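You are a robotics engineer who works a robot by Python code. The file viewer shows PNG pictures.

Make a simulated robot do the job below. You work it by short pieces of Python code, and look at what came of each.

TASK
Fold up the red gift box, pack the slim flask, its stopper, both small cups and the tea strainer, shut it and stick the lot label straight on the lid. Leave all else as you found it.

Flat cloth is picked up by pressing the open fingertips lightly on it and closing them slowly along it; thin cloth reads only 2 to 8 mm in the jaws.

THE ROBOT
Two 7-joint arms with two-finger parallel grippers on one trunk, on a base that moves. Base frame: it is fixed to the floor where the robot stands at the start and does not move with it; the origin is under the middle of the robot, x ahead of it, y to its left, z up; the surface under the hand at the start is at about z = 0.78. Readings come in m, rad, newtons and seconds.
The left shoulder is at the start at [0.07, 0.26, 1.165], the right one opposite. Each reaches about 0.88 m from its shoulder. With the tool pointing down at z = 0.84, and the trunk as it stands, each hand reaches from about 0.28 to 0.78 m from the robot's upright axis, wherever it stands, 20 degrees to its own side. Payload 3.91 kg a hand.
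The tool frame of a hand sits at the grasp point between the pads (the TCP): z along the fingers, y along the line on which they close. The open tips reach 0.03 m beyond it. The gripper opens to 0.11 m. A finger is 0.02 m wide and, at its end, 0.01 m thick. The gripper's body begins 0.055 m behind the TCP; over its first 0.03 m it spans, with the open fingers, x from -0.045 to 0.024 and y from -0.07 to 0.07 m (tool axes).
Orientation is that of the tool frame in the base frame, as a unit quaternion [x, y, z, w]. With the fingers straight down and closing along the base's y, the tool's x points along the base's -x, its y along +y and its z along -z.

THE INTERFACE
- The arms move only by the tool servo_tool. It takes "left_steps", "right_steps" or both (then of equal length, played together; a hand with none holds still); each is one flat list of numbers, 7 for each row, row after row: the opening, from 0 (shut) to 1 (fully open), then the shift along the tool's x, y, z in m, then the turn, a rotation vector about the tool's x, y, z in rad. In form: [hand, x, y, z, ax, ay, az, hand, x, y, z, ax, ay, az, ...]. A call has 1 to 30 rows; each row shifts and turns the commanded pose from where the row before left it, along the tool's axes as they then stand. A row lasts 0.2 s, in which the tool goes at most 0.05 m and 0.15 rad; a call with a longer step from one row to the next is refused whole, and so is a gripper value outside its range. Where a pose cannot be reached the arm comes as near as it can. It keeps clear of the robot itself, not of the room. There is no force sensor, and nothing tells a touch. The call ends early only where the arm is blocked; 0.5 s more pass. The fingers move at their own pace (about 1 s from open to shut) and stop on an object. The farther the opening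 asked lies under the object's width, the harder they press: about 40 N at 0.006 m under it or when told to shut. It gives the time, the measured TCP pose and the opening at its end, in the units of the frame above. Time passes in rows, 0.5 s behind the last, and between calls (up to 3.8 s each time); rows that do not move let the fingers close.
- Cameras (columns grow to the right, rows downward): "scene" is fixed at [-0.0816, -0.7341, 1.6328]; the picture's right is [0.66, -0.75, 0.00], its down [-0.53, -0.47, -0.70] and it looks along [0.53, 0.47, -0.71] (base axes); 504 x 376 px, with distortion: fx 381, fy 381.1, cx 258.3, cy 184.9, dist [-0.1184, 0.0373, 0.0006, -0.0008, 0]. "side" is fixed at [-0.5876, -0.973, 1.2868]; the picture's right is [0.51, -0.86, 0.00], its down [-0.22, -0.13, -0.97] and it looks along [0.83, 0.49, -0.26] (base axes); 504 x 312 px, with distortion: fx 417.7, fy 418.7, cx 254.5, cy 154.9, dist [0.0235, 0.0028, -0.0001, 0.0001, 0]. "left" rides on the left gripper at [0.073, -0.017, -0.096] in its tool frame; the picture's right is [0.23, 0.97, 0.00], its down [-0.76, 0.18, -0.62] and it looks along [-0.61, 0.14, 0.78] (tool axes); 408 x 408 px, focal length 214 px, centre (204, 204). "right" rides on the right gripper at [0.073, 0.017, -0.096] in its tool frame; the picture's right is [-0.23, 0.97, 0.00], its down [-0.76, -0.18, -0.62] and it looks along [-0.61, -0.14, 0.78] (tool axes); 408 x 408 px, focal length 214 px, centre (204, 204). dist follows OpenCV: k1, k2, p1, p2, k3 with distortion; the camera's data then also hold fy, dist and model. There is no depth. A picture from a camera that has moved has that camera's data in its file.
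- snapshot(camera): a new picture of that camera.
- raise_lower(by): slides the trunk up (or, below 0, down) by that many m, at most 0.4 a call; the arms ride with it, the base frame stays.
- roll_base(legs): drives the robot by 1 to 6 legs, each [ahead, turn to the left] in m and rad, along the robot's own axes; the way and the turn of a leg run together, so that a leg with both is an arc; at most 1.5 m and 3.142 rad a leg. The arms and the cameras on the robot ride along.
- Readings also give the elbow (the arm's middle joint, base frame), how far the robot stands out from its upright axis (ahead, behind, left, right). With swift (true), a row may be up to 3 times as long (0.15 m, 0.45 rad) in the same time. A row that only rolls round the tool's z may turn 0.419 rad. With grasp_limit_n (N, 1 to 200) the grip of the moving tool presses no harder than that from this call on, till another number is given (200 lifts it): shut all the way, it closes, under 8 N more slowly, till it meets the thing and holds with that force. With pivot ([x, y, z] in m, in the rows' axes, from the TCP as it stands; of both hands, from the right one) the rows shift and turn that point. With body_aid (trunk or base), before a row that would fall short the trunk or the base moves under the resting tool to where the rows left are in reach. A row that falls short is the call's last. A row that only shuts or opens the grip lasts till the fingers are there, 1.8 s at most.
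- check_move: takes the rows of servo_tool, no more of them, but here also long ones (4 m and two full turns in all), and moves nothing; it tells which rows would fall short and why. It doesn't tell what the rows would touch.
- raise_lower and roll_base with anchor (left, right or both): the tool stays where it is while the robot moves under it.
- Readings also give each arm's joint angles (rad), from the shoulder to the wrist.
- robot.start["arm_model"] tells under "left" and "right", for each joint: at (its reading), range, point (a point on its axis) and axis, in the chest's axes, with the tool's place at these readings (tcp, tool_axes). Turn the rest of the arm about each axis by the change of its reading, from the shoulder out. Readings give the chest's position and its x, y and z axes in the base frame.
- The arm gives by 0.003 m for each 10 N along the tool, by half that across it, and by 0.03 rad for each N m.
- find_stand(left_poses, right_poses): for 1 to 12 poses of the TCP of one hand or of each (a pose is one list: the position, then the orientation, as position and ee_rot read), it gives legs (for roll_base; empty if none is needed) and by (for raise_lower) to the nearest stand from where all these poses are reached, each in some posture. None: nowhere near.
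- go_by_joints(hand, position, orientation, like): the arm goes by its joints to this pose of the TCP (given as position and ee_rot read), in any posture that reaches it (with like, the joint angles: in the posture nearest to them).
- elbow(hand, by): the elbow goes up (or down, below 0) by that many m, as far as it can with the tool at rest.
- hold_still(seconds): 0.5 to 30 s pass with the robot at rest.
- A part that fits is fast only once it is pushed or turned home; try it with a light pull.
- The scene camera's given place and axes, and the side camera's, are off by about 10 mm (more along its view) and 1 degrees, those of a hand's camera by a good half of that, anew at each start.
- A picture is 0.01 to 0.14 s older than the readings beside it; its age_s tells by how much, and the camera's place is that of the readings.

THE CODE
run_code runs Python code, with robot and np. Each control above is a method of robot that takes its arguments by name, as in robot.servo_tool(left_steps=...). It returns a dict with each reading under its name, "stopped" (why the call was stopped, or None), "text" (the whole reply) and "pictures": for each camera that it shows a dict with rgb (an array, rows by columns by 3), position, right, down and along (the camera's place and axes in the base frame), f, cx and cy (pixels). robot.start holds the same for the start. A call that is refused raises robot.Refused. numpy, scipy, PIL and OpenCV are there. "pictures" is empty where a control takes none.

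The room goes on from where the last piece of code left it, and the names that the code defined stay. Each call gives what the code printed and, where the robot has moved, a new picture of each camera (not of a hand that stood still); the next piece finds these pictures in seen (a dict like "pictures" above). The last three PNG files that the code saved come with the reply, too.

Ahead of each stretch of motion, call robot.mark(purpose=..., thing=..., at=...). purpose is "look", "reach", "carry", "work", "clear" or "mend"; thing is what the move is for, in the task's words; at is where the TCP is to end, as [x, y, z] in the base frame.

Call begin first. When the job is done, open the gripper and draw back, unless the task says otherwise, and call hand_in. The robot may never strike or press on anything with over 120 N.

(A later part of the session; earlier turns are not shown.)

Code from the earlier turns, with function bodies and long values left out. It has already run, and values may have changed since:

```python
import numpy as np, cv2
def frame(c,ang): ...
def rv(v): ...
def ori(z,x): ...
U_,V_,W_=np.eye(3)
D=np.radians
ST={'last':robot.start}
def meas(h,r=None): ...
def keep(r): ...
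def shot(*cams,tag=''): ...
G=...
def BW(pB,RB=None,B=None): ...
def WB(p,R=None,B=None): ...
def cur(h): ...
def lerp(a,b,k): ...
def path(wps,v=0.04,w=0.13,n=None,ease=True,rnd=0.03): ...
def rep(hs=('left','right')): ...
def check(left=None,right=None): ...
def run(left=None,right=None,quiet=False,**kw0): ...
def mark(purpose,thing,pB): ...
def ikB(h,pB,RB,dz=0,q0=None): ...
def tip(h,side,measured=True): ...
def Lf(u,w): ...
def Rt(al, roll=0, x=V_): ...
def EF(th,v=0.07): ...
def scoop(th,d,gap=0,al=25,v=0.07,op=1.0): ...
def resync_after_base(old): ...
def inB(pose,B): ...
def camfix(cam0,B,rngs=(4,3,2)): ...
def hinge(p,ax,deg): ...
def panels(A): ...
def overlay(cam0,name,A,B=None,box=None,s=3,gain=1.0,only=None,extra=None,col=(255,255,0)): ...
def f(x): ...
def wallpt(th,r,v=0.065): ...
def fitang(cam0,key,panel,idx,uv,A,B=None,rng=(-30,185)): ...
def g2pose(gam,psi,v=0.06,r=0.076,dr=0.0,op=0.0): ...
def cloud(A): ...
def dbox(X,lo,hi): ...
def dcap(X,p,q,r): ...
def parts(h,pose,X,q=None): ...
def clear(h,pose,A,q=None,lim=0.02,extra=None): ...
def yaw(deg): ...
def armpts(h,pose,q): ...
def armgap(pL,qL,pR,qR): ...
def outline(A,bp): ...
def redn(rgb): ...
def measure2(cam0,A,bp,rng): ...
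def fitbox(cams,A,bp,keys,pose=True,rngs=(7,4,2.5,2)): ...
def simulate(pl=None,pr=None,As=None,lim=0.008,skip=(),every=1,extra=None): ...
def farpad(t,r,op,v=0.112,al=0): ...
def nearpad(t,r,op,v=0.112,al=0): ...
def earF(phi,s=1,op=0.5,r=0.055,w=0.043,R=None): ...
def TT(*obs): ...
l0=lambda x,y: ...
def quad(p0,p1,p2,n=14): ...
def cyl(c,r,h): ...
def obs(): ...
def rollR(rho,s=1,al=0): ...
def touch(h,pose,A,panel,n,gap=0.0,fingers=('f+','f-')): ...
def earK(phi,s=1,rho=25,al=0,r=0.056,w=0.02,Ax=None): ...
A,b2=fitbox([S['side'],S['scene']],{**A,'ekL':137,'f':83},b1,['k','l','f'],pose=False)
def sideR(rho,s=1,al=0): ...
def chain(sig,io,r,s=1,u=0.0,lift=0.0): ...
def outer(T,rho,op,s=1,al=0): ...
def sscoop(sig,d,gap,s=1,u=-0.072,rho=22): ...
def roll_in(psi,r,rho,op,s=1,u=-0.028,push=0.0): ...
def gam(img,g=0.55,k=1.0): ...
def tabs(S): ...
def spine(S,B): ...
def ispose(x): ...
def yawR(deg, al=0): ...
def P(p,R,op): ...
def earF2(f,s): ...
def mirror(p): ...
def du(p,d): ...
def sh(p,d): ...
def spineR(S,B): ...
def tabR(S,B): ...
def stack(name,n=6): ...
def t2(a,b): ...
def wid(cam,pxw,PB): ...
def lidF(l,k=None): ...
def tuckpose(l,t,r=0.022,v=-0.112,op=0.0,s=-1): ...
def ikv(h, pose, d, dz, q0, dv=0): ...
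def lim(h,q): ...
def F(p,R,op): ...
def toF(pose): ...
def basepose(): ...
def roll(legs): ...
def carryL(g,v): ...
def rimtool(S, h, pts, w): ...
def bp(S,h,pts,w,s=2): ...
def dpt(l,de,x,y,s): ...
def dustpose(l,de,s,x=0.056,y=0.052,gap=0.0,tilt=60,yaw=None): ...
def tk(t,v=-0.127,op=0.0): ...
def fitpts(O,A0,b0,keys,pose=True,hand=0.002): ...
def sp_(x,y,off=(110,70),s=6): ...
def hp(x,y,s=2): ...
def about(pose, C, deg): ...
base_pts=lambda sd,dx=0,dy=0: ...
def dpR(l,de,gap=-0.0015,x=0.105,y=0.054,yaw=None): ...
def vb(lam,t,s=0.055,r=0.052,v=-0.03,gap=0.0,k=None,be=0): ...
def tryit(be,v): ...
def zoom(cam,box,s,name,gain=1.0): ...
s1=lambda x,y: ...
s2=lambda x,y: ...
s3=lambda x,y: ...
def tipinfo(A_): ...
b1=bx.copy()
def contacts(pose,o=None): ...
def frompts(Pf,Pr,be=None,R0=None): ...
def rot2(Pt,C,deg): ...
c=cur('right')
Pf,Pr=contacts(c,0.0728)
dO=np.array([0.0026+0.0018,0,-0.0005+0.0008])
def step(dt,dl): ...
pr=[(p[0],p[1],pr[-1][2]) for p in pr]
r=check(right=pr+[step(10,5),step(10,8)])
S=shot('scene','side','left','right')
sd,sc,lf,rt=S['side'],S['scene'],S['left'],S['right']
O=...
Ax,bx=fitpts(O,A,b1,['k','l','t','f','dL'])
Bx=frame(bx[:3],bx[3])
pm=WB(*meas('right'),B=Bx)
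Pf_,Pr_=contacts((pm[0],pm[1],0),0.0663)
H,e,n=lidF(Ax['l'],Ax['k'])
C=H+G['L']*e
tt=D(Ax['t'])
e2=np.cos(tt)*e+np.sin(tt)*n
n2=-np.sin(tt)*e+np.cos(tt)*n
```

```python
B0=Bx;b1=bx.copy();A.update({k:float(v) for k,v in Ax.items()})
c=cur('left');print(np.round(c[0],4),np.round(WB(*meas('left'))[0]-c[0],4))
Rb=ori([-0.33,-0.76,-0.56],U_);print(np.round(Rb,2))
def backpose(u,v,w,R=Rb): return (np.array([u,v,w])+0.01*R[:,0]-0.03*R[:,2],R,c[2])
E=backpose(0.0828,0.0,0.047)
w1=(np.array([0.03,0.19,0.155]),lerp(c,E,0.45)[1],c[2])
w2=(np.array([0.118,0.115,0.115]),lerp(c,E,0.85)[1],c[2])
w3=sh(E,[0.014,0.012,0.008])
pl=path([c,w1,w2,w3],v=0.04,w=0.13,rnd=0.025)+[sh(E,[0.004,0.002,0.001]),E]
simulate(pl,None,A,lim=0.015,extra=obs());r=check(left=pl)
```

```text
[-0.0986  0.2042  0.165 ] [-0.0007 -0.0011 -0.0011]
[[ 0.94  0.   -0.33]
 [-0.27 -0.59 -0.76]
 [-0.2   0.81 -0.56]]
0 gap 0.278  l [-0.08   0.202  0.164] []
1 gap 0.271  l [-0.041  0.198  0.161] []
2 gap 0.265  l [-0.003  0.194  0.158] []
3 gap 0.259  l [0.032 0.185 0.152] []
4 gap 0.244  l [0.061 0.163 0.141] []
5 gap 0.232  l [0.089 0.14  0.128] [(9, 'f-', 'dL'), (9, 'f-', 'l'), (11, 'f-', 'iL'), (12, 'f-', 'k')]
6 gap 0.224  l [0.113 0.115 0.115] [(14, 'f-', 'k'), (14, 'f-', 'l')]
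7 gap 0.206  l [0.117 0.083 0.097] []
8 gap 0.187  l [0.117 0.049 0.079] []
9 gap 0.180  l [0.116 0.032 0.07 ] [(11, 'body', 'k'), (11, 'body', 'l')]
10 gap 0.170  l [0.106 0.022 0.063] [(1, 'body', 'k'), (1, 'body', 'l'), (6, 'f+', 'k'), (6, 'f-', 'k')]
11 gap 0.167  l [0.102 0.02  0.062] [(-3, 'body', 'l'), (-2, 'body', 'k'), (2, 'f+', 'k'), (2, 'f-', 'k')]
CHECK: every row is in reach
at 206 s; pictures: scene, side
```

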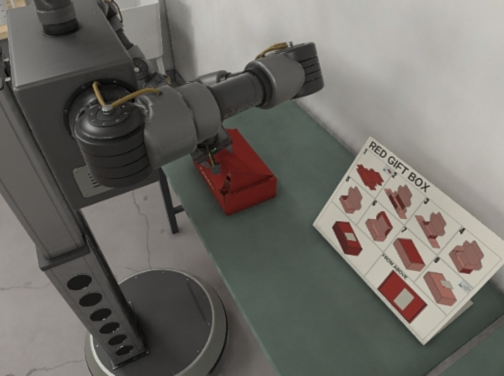

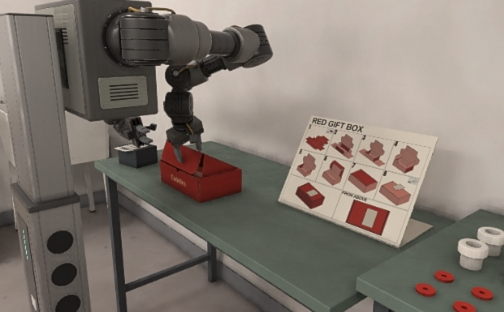

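```python
Rb=ori([-0.50,-0.66,-0.56],U_)
E=backpose(0.0825,0.0,0.052,Rb)
w1=(np.array([0.04,0.195,0.16]),lerp(c,E,0.45)[1],c[2])
w2=(np.array([0.128,0.115,0.12]),lerp(c,E,0.85)[1],c[2])
w3=sh(E,[0.014,0.012,0.008])
pl=path([c,w1,w2,w3],v=0.04,w=0.13,rnd=0.025)+[sh(E,[0.004,0.002,0.001]),E]
simulate(pl,None,A,lim=0.015,extra=obs());r=check(left=pl)
q=np.array(ST['last']['left_joint angles'])
for p in pl: q,e,_=ikB('left',p[0],p[1],0,q)
print(np.round(q,2))
```

```text
0 gap 0.279  l [-0.08   0.203  0.164] []
1 gap 0.274  l [-0.044  0.201  0.163] []
2 gap 0.269  l [-0.008  0.198  0.162] []
3 gap 0.268  l [0.028 0.195 0.16 ] []
4 gap 0.258  l [0.057 0.179 0.152] []
5 gap 0.245  l [0.083 0.156 0.141] []
6 gap 0.237  l [0.108 0.133 0.129] []
7 gap 0.228  l [0.125 0.107 0.116] []
8 gap 0.209  l [0.124 0.076 0.099] []
9 gap 0.193  l [0.122 0.044 0.082] []
10 gap 0.186  l [0.12  0.028 0.074] []
11 gap 0.176  l [0.11  0.018 0.067] [(5, 'f+', 'k'), (5, 'f-', 'k'), (11, 'f+', 'l')]
12 gap 0.173  l [0.106 0.016 0.066] [(1, 'f+', 'k'), (2, 'f-', 'k'), (9, 'f+', 'l'), (15, 'body', 'l')]
CHECK: every row is in reach
[ 1.32  0.26 -2.21  1.05 -0.41  1.02 -0.65]
at 206 s; pictures: scene, side
```

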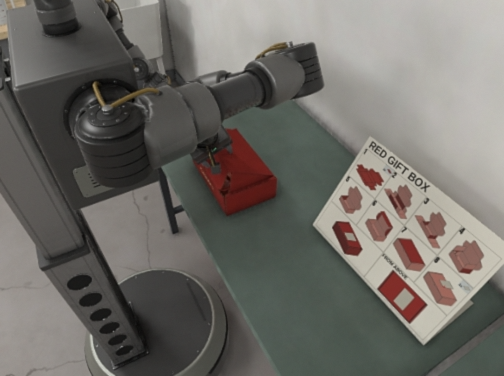

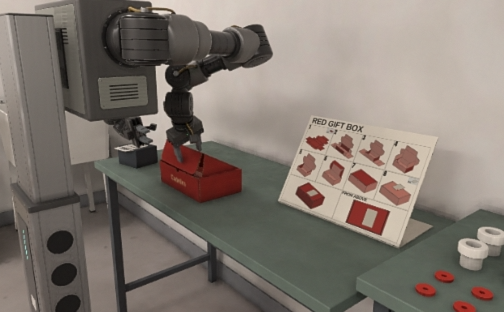

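```python
assert 'every row' in r['text']
mark('reach','rear wall of the red gift box',E[0])
run(left=pl)
S=shot('scene','side','left','right')
zoom(S['side'],(150,125,250,210),11,'b.png',1.6)
overlay(S['left'],'a.png',A,s=3,box=(0,0,408,300),only=('l','k'),gain=1.3)
zoom(S['right'],(0,0,408,300),3,'c.png',1.0)
```

```text
NOTE ["left joints allow a turn about the tool's z of: [2.793, -4.538]"]
left t 209.3 at [0.1081 0.015  0.066 ] off mm [ 1.9 -1.   0.4] rot off [-0.003 -0.003  0.004] width 0.0275 q [ 1.31  0.26 -2.16  1.03 -0.49  1.01 -0.7 ]
at 209 s; pictures: scene, left, side, b.png, a.png, c.png
```

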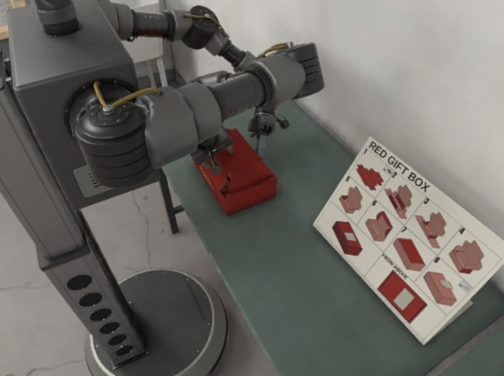

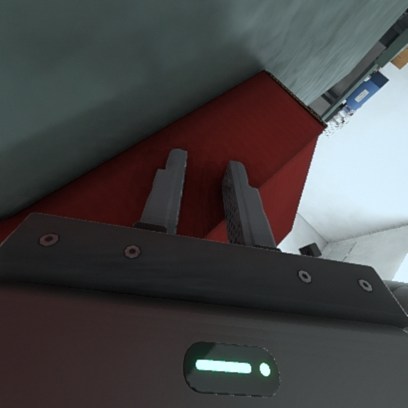

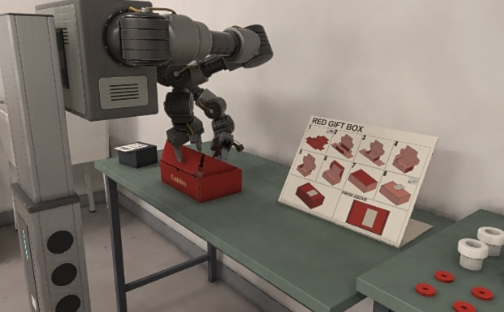

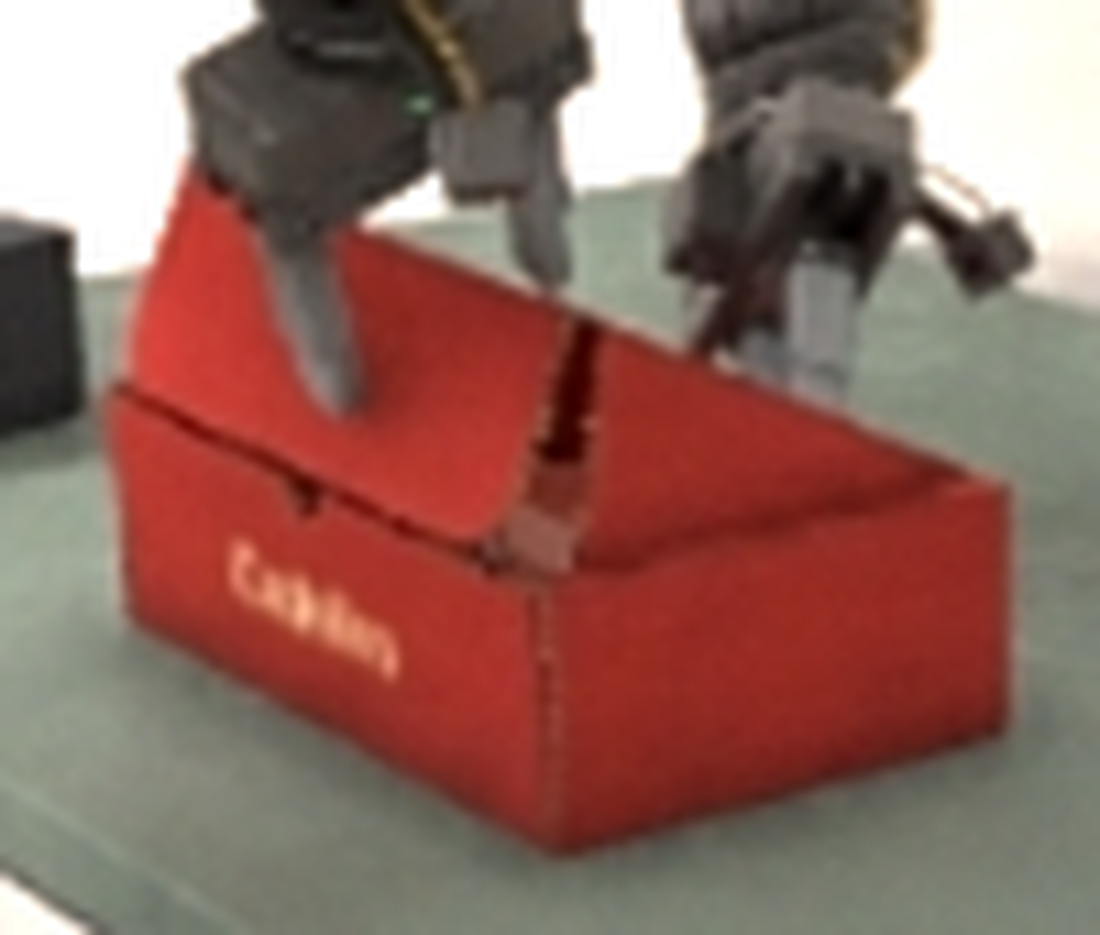

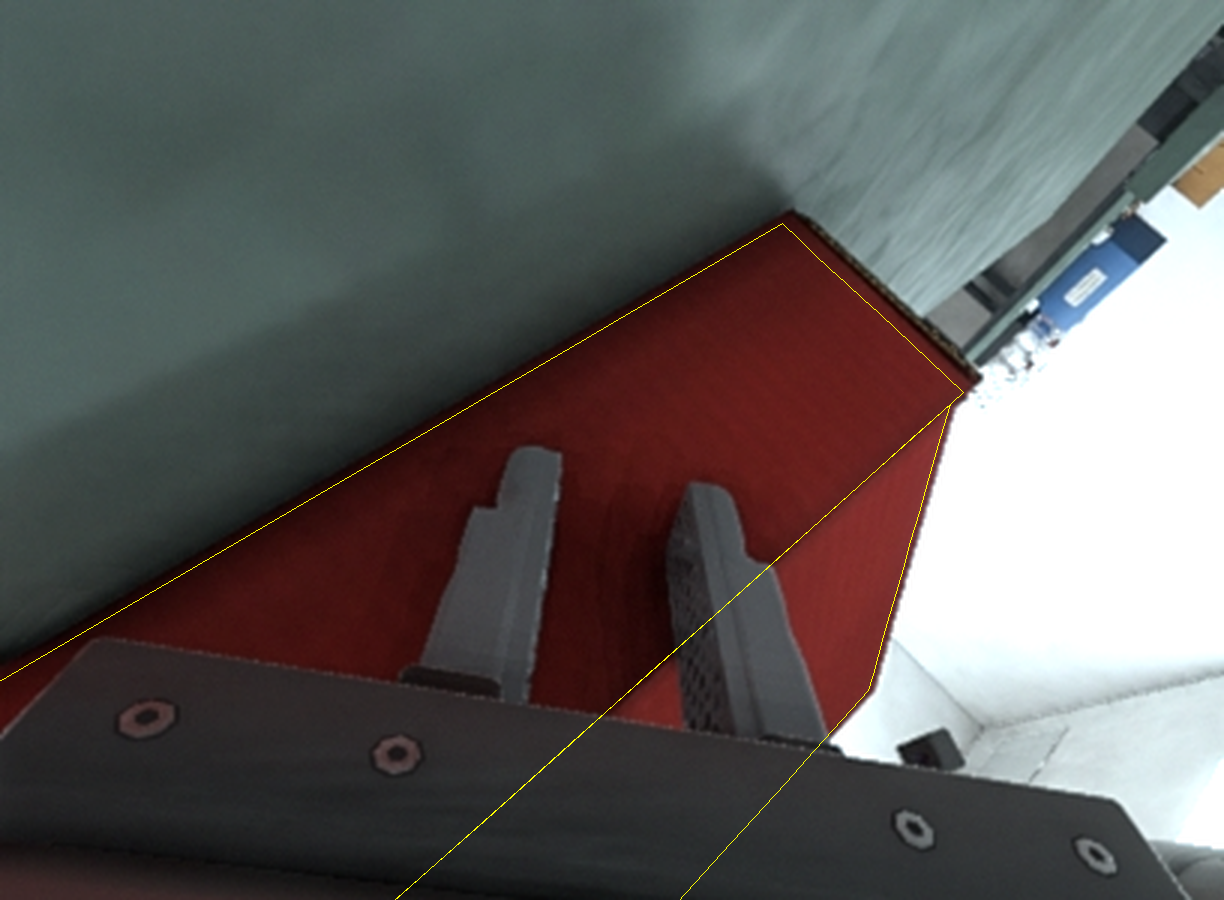

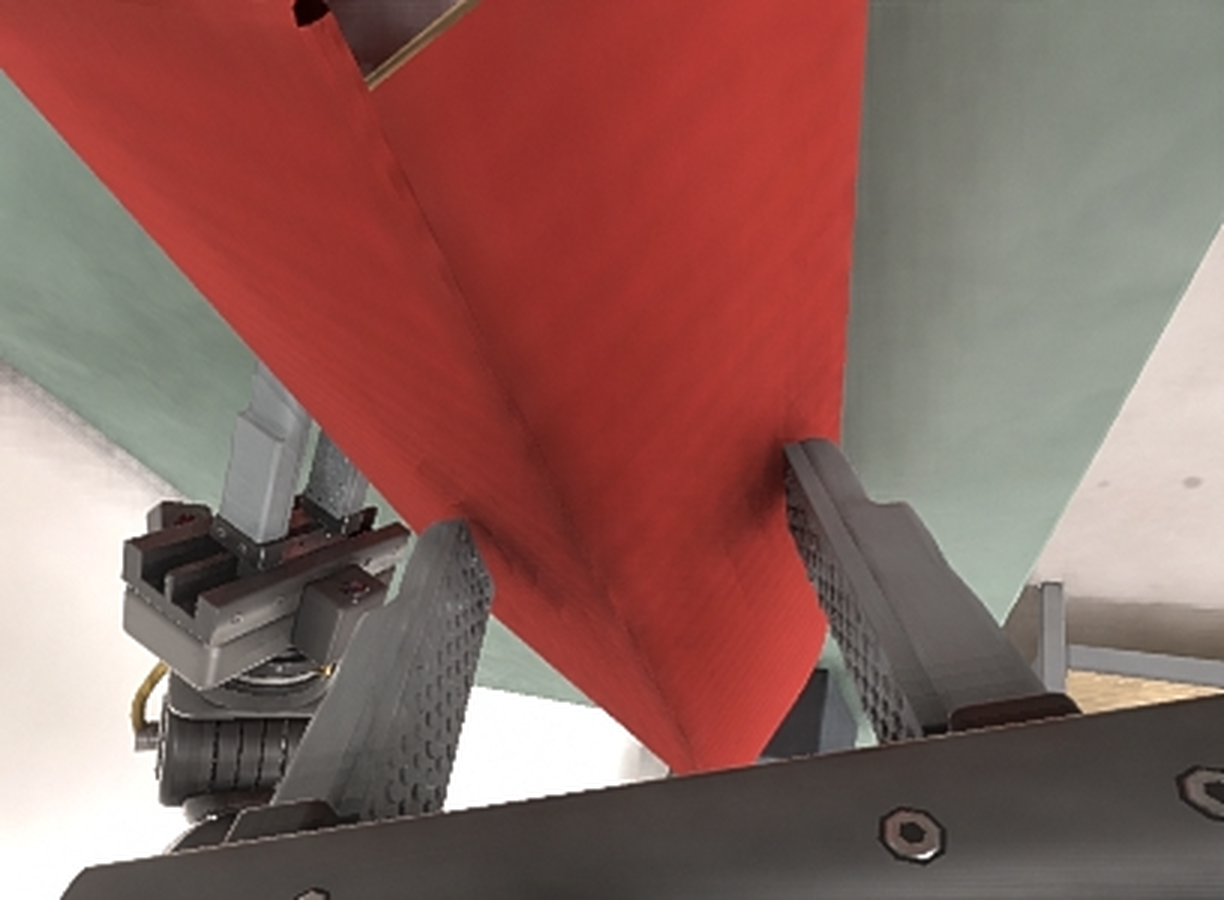

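```python
c=cur('right');Pf,Pr=contacts(c);cl=cur('left')
def turnabout(pose,Pt,deg):
    Q=rv(-D(deg)*V_);return (Pt+Q@(pose[0]-Pt),Q@pose[1],pose[2])
T1=sh(turnabout(c,Pf,-1.5),[0.0065,0,0.0003])
print(np.round(contacts(T1),4),np.round([Pf,Pr],4))
pr=[lerp(c,T1,0.5),T1];pl=[sh(cl,[-0.0015,0,0])]*2
r=check(left=pl,right=pr);assert 'every row' in r['text']
mark('work','tuck flap of the red gift box',T1[0])
run(left=pl,right=pr)
S=shot('scene','side','left','right')
zoom(S['side'],(150,125,250,210),11,'b.png',1.6)
zoom(S['scene'],(180,120,290,225),9,'a.png',1.6)
zoom(S['right'],(0,0,408,300),3,'c.png',1.0)
```

```text
[[-0.073  -0.0314  0.1134]
 [-0.0106 -0.0335  0.1359]] [[-0.0795 -0.0314  0.1131]
 [-0.0177 -0.0335  0.1373]]
CHECK: every row is in reach
NOTE ["left joints allow a turn about the tool's z of: [2.793, -4.538]", "right joints allow a turn about the tool's z of: [0.698, -5.236]"]
left t 210.1 at [0.1064 0.0148 0.0649] off mm [ 1.7 -1.2 -0.7] rot off [-0.002 -0.006  0.006] width 0.0275 q [ 1.31  0.26 -2.16  1.04 -0.49  1.   -0.7 ]
right t 210.1 at [-0.052 -0.034  0.154] off mm [ 0.5 -0.  -0.4] rot off [-0.003  0.008  0.003] width 0.0664 q [ 1.55 -0.11 -2.04  2.26 -1.14 -0.81  2.25]
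at 210 s; pictures: scene, right, side, b.png, a.png, c.png
```

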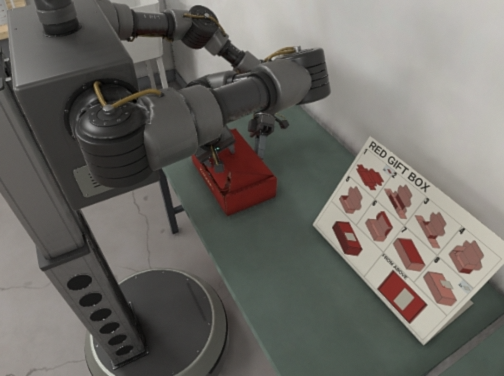

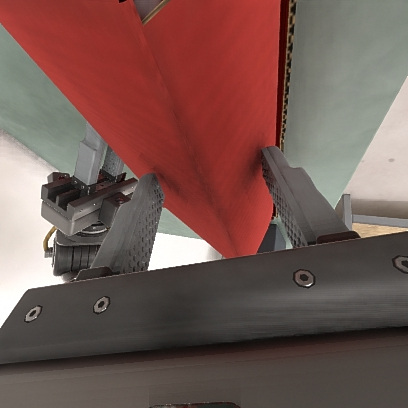

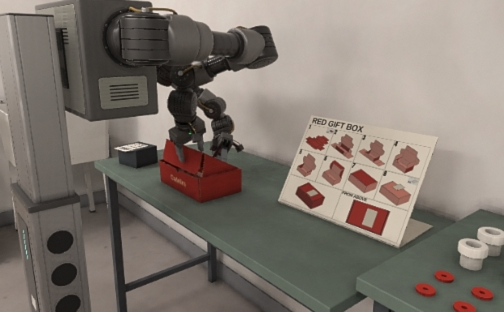

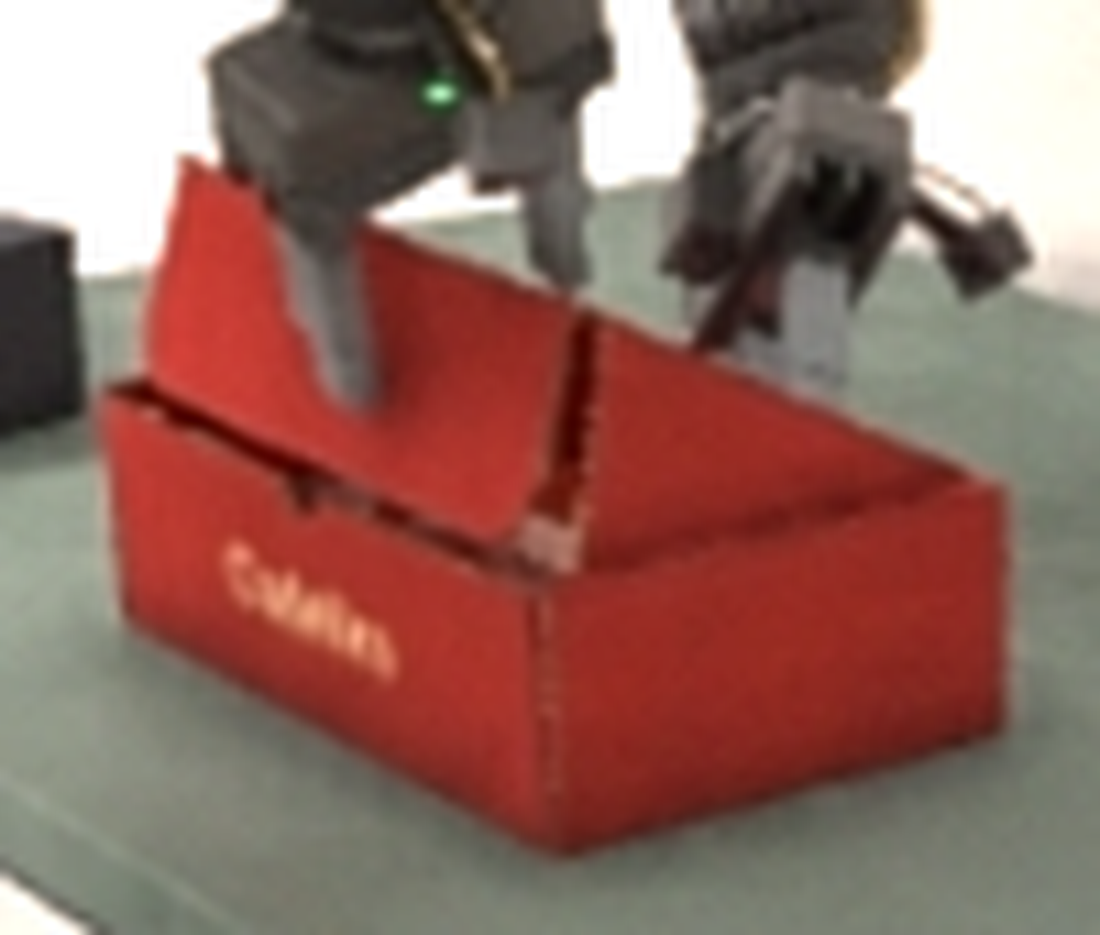

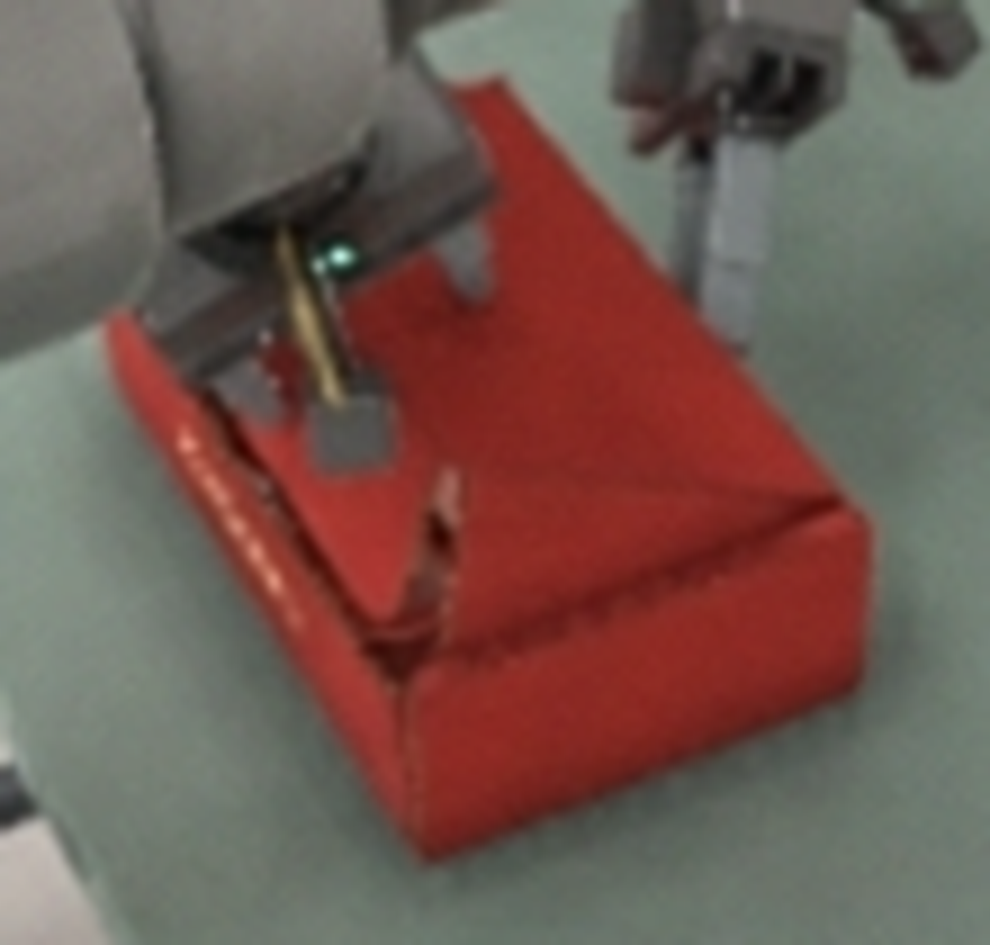

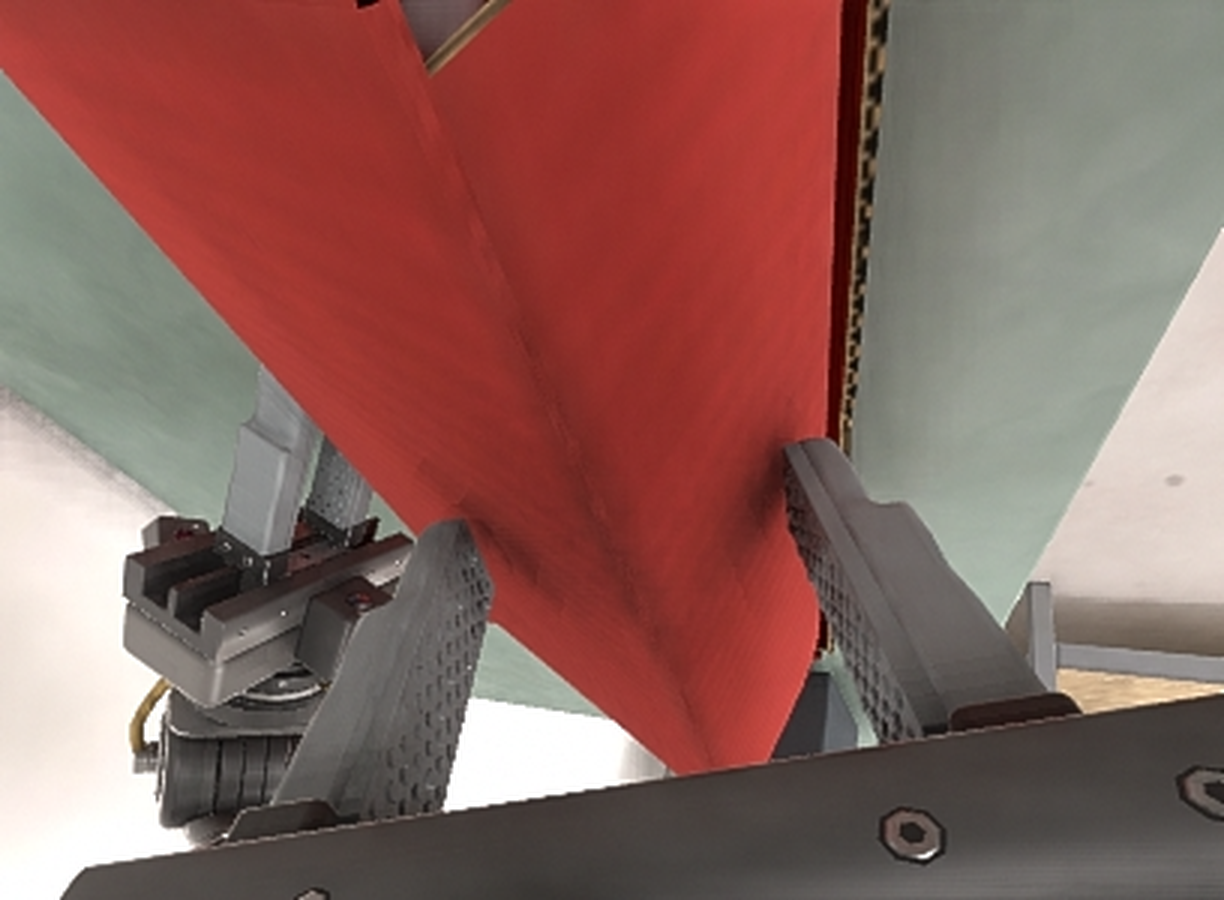

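```python
c=cur('right');Pf,Pr=contacts(c);H=np.array([0.0813,0,0.0816]);lamr=lambda P_:np.degrees(np.arctan2(H[0]-P_[0],P_[2]-H[2]))
print('rear angle',lamr(Pr),np.round(Pr,4))
def lidpush(dl,wf=None):
    p=turnabout(c,H,dl);f,r_=contacts(p)
    if wf is not None and f[2]<wf:
        d=np.hypot(*(f-r_)[[0,2]]);a0=np.arcsin((r_[2]-f[2])/d);a1=np.arcsin((r_[2]-wf)/d);p=turnabout(p,r_,np.degrees(a1-a0))
    return p
pr=[lidpush(dl,0.094) for dl in(1.2,3.4,5.8,8.2,10.6,13,15.4,17.4,18.6)]
for p in pr: print(np.round(contacts(p),4)[:,[0,2]].ravel(),round(float(np.degrees(np.arctan2(p[1][0,2],-p[1][2,2]))),1))
simulate(None,pr,{**A,'l':79,'t':92},lim=0.01,skip=('l','t','dL','dR'))
r=check(right=pr);assert 'every row' in r['text']
mark('work','lid of the red gift box',pr[-1][0])
run(right=pr)
S=shot('scene','side','left','right')
zoom(S['side'],(150,125,250,210),11,'b.png',1.6)
zoom(S['scene'],(180,120,290,225),9,'a.png',1.6)
zoom(S['right'],(0,0,408,300),3,'c.png',1.0)
```

```text
rear angle 59.41098848009773 [-0.0106 -0.0335  0.1359]
[-0.0736  0.1102 -0.0117  0.134 ] 21.7
[-0.0746  0.1042 -0.0137  0.1304] 23.9
[-0.0754  0.0977 -0.0156  0.1264] 26.3
[-0.0774  0.094  -0.0174  0.1223] 25.9
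[-0.0808  0.094  -0.019   0.1181] 22.0
[-0.0837  0.094  -0.0205  0.1139] 18.1
[-0.0862  0.094  -0.0217  0.1096] 14.3
[-0.0879  0.094  -0.0227  0.106 ] 11.1
[-0.0887  0.094  -0.0231  0.1038] 9.2
0 gap 0.165  r [-0.054 -0.034  0.152] []
1 gap 0.168  r [-0.057 -0.034  0.146] []
2 gap 0.171  r [-0.059 -0.034  0.14 ] []
3 gap 0.171  r [-0.061 -0.034  0.137] [(9, 'f+', 'f')]
4 gap 0.166  r [-0.061 -0.034  0.135] []
5 gap 0.160  r [-0.062 -0.034  0.134] []
6 gap 0.154  r [-0.061 -0.034  0.132] []
7 gap 0.149  r [-0.061 -0.034  0.131] []
8 gap 0.146  r [-0.061 -0.034  0.13 ] []
CHECK: every row is in reach
NOTE ["right joints allow a turn about the tool's z of: [1.047, -5.061]"]
right t 212.4 at [-0.0566 -0.0344  0.1306] off mm [ 4.1 -0.4  0.5] rot off [0.002 0.001 0.001] width 0.0658 q [ 1.46  0.04 -1.98  2.17 -0.99 -0.63  1.98]
at 212 s; pictures: scene, right, side, b.png, a.png, c.png
```

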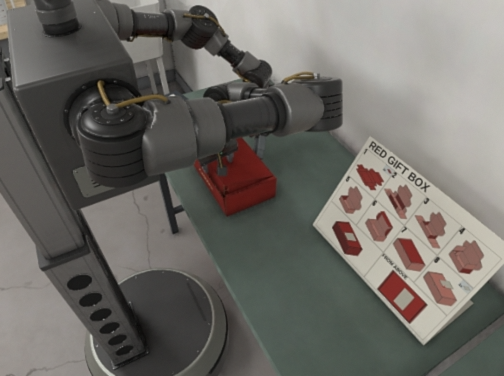

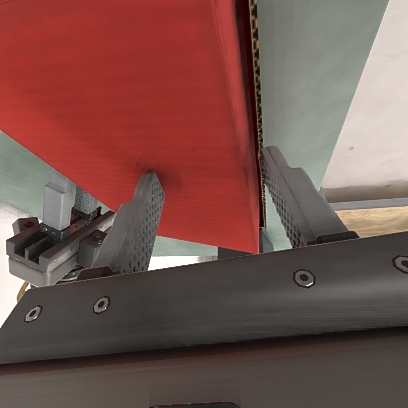

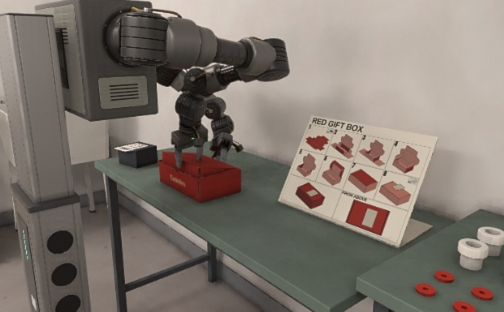

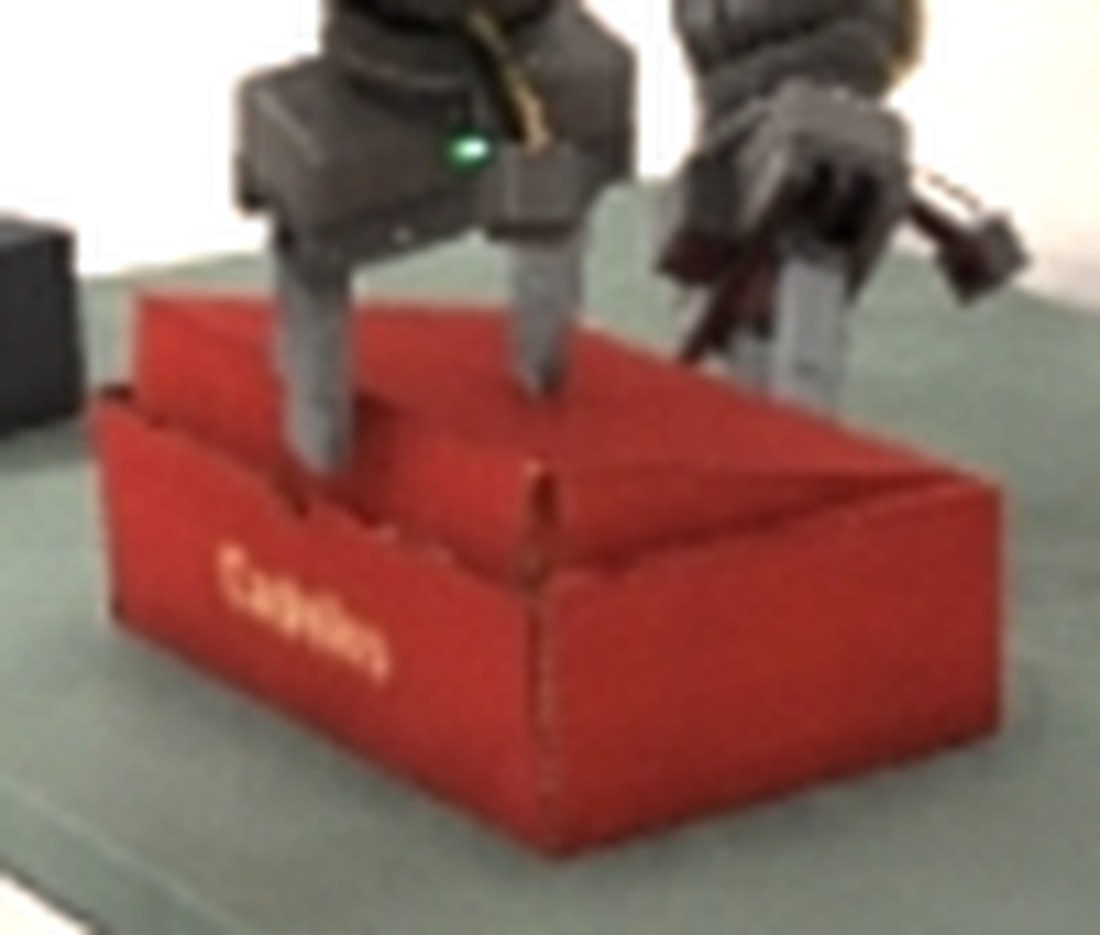

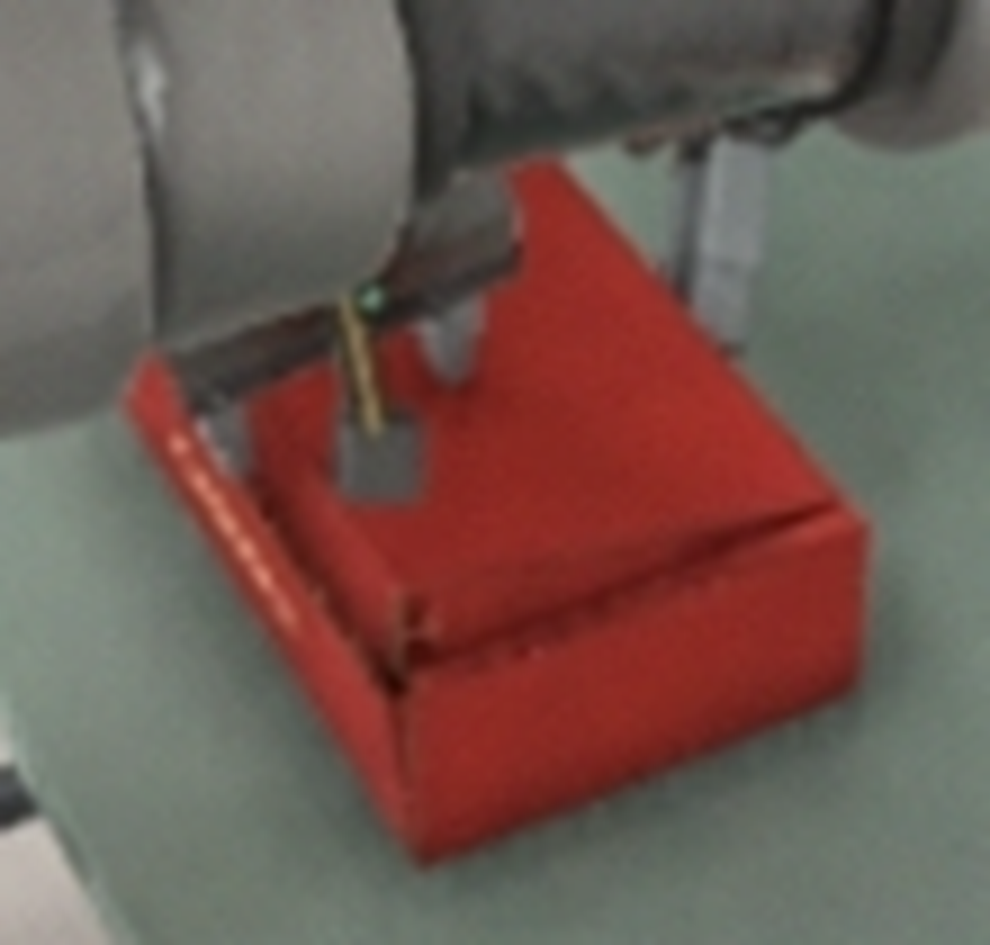

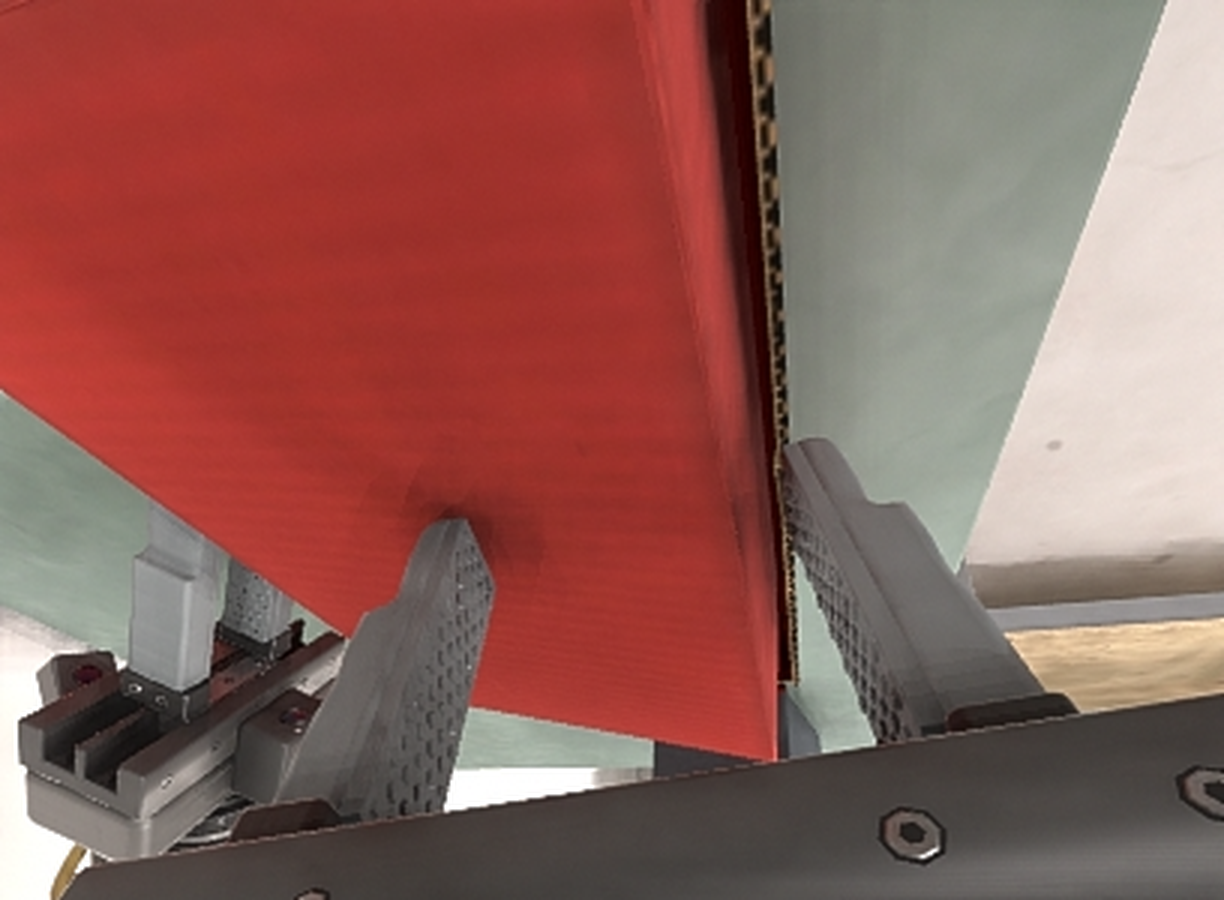

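```python
pr=[lidpush(dl,wf) for dl,wf in((20.4,0.0935),(23.4,0.0925),(26.4,0.0915),(28.6,0.091),(29.7,0.0905))]
for p in pr: print(np.round(contacts(p),4)[:,[0,2]].ravel(),round(float(np.degrees(np.arctan2(p[1][0,2],-p[1][2,2]))),1))
simulate(None,pr,{**A,'l':89,'t':88},lim=0.012,skip=('l','t','dL','dR'))
r=check(right=pr);assert 'every row' in r['text']
mark('work','lid of the red gift box',pr[-1][0])
run(right=pr)
S=shot('scene','side','left','right')
zoom(S['side'],(150,125,250,210),11,'b.png',1.6)
zoom(S['scene'],(180,120,290,225),9,'a.png',1.6)
zoom(S['right'],(0,0,408,300),3,'c.png',1.0)
```

```text
[-0.0897  0.0935 -0.0238  0.1005] 6.8
[-0.0909  0.0925 -0.0246  0.095 ] 2.8
[-0.0915  0.0915 -0.0252  0.0894] -1.1
[-0.0915  0.091  -0.0254  0.0853] -4.2
[-0.0914  0.0905 -0.0255  0.0833] -5.6
0 gap 0.142  r [-0.06  -0.034  0.128] []
1 gap 0.135  r [-0.059 -0.034  0.125] []
2 gap 0.128  r [-0.057 -0.034  0.122] []
3 gap 0.122  r [-0.056 -0.034  0.12 ] [(12, 'f+', 'f')]
4 gap 0.120  r [-0.055 -0.034  0.118] [(12, 'f+', 'f')]
CHECK: every row is in reach
NOTE ["right joints allow a turn about the tool's z of: [1.222, -4.887]"]
right t 213.7 at [-0.0529 -0.0346  0.12  ] off mm [ 2.1 -0.5  1.7] rot off [-0.001 -0.002 -0.003] width 0.0658 q [ 1.4   0.13 -1.94  2.01 -0.88 -0.32  1.8 ]
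at 214 s; pictures: scene, right, side, b.png, a.png, c.png
```

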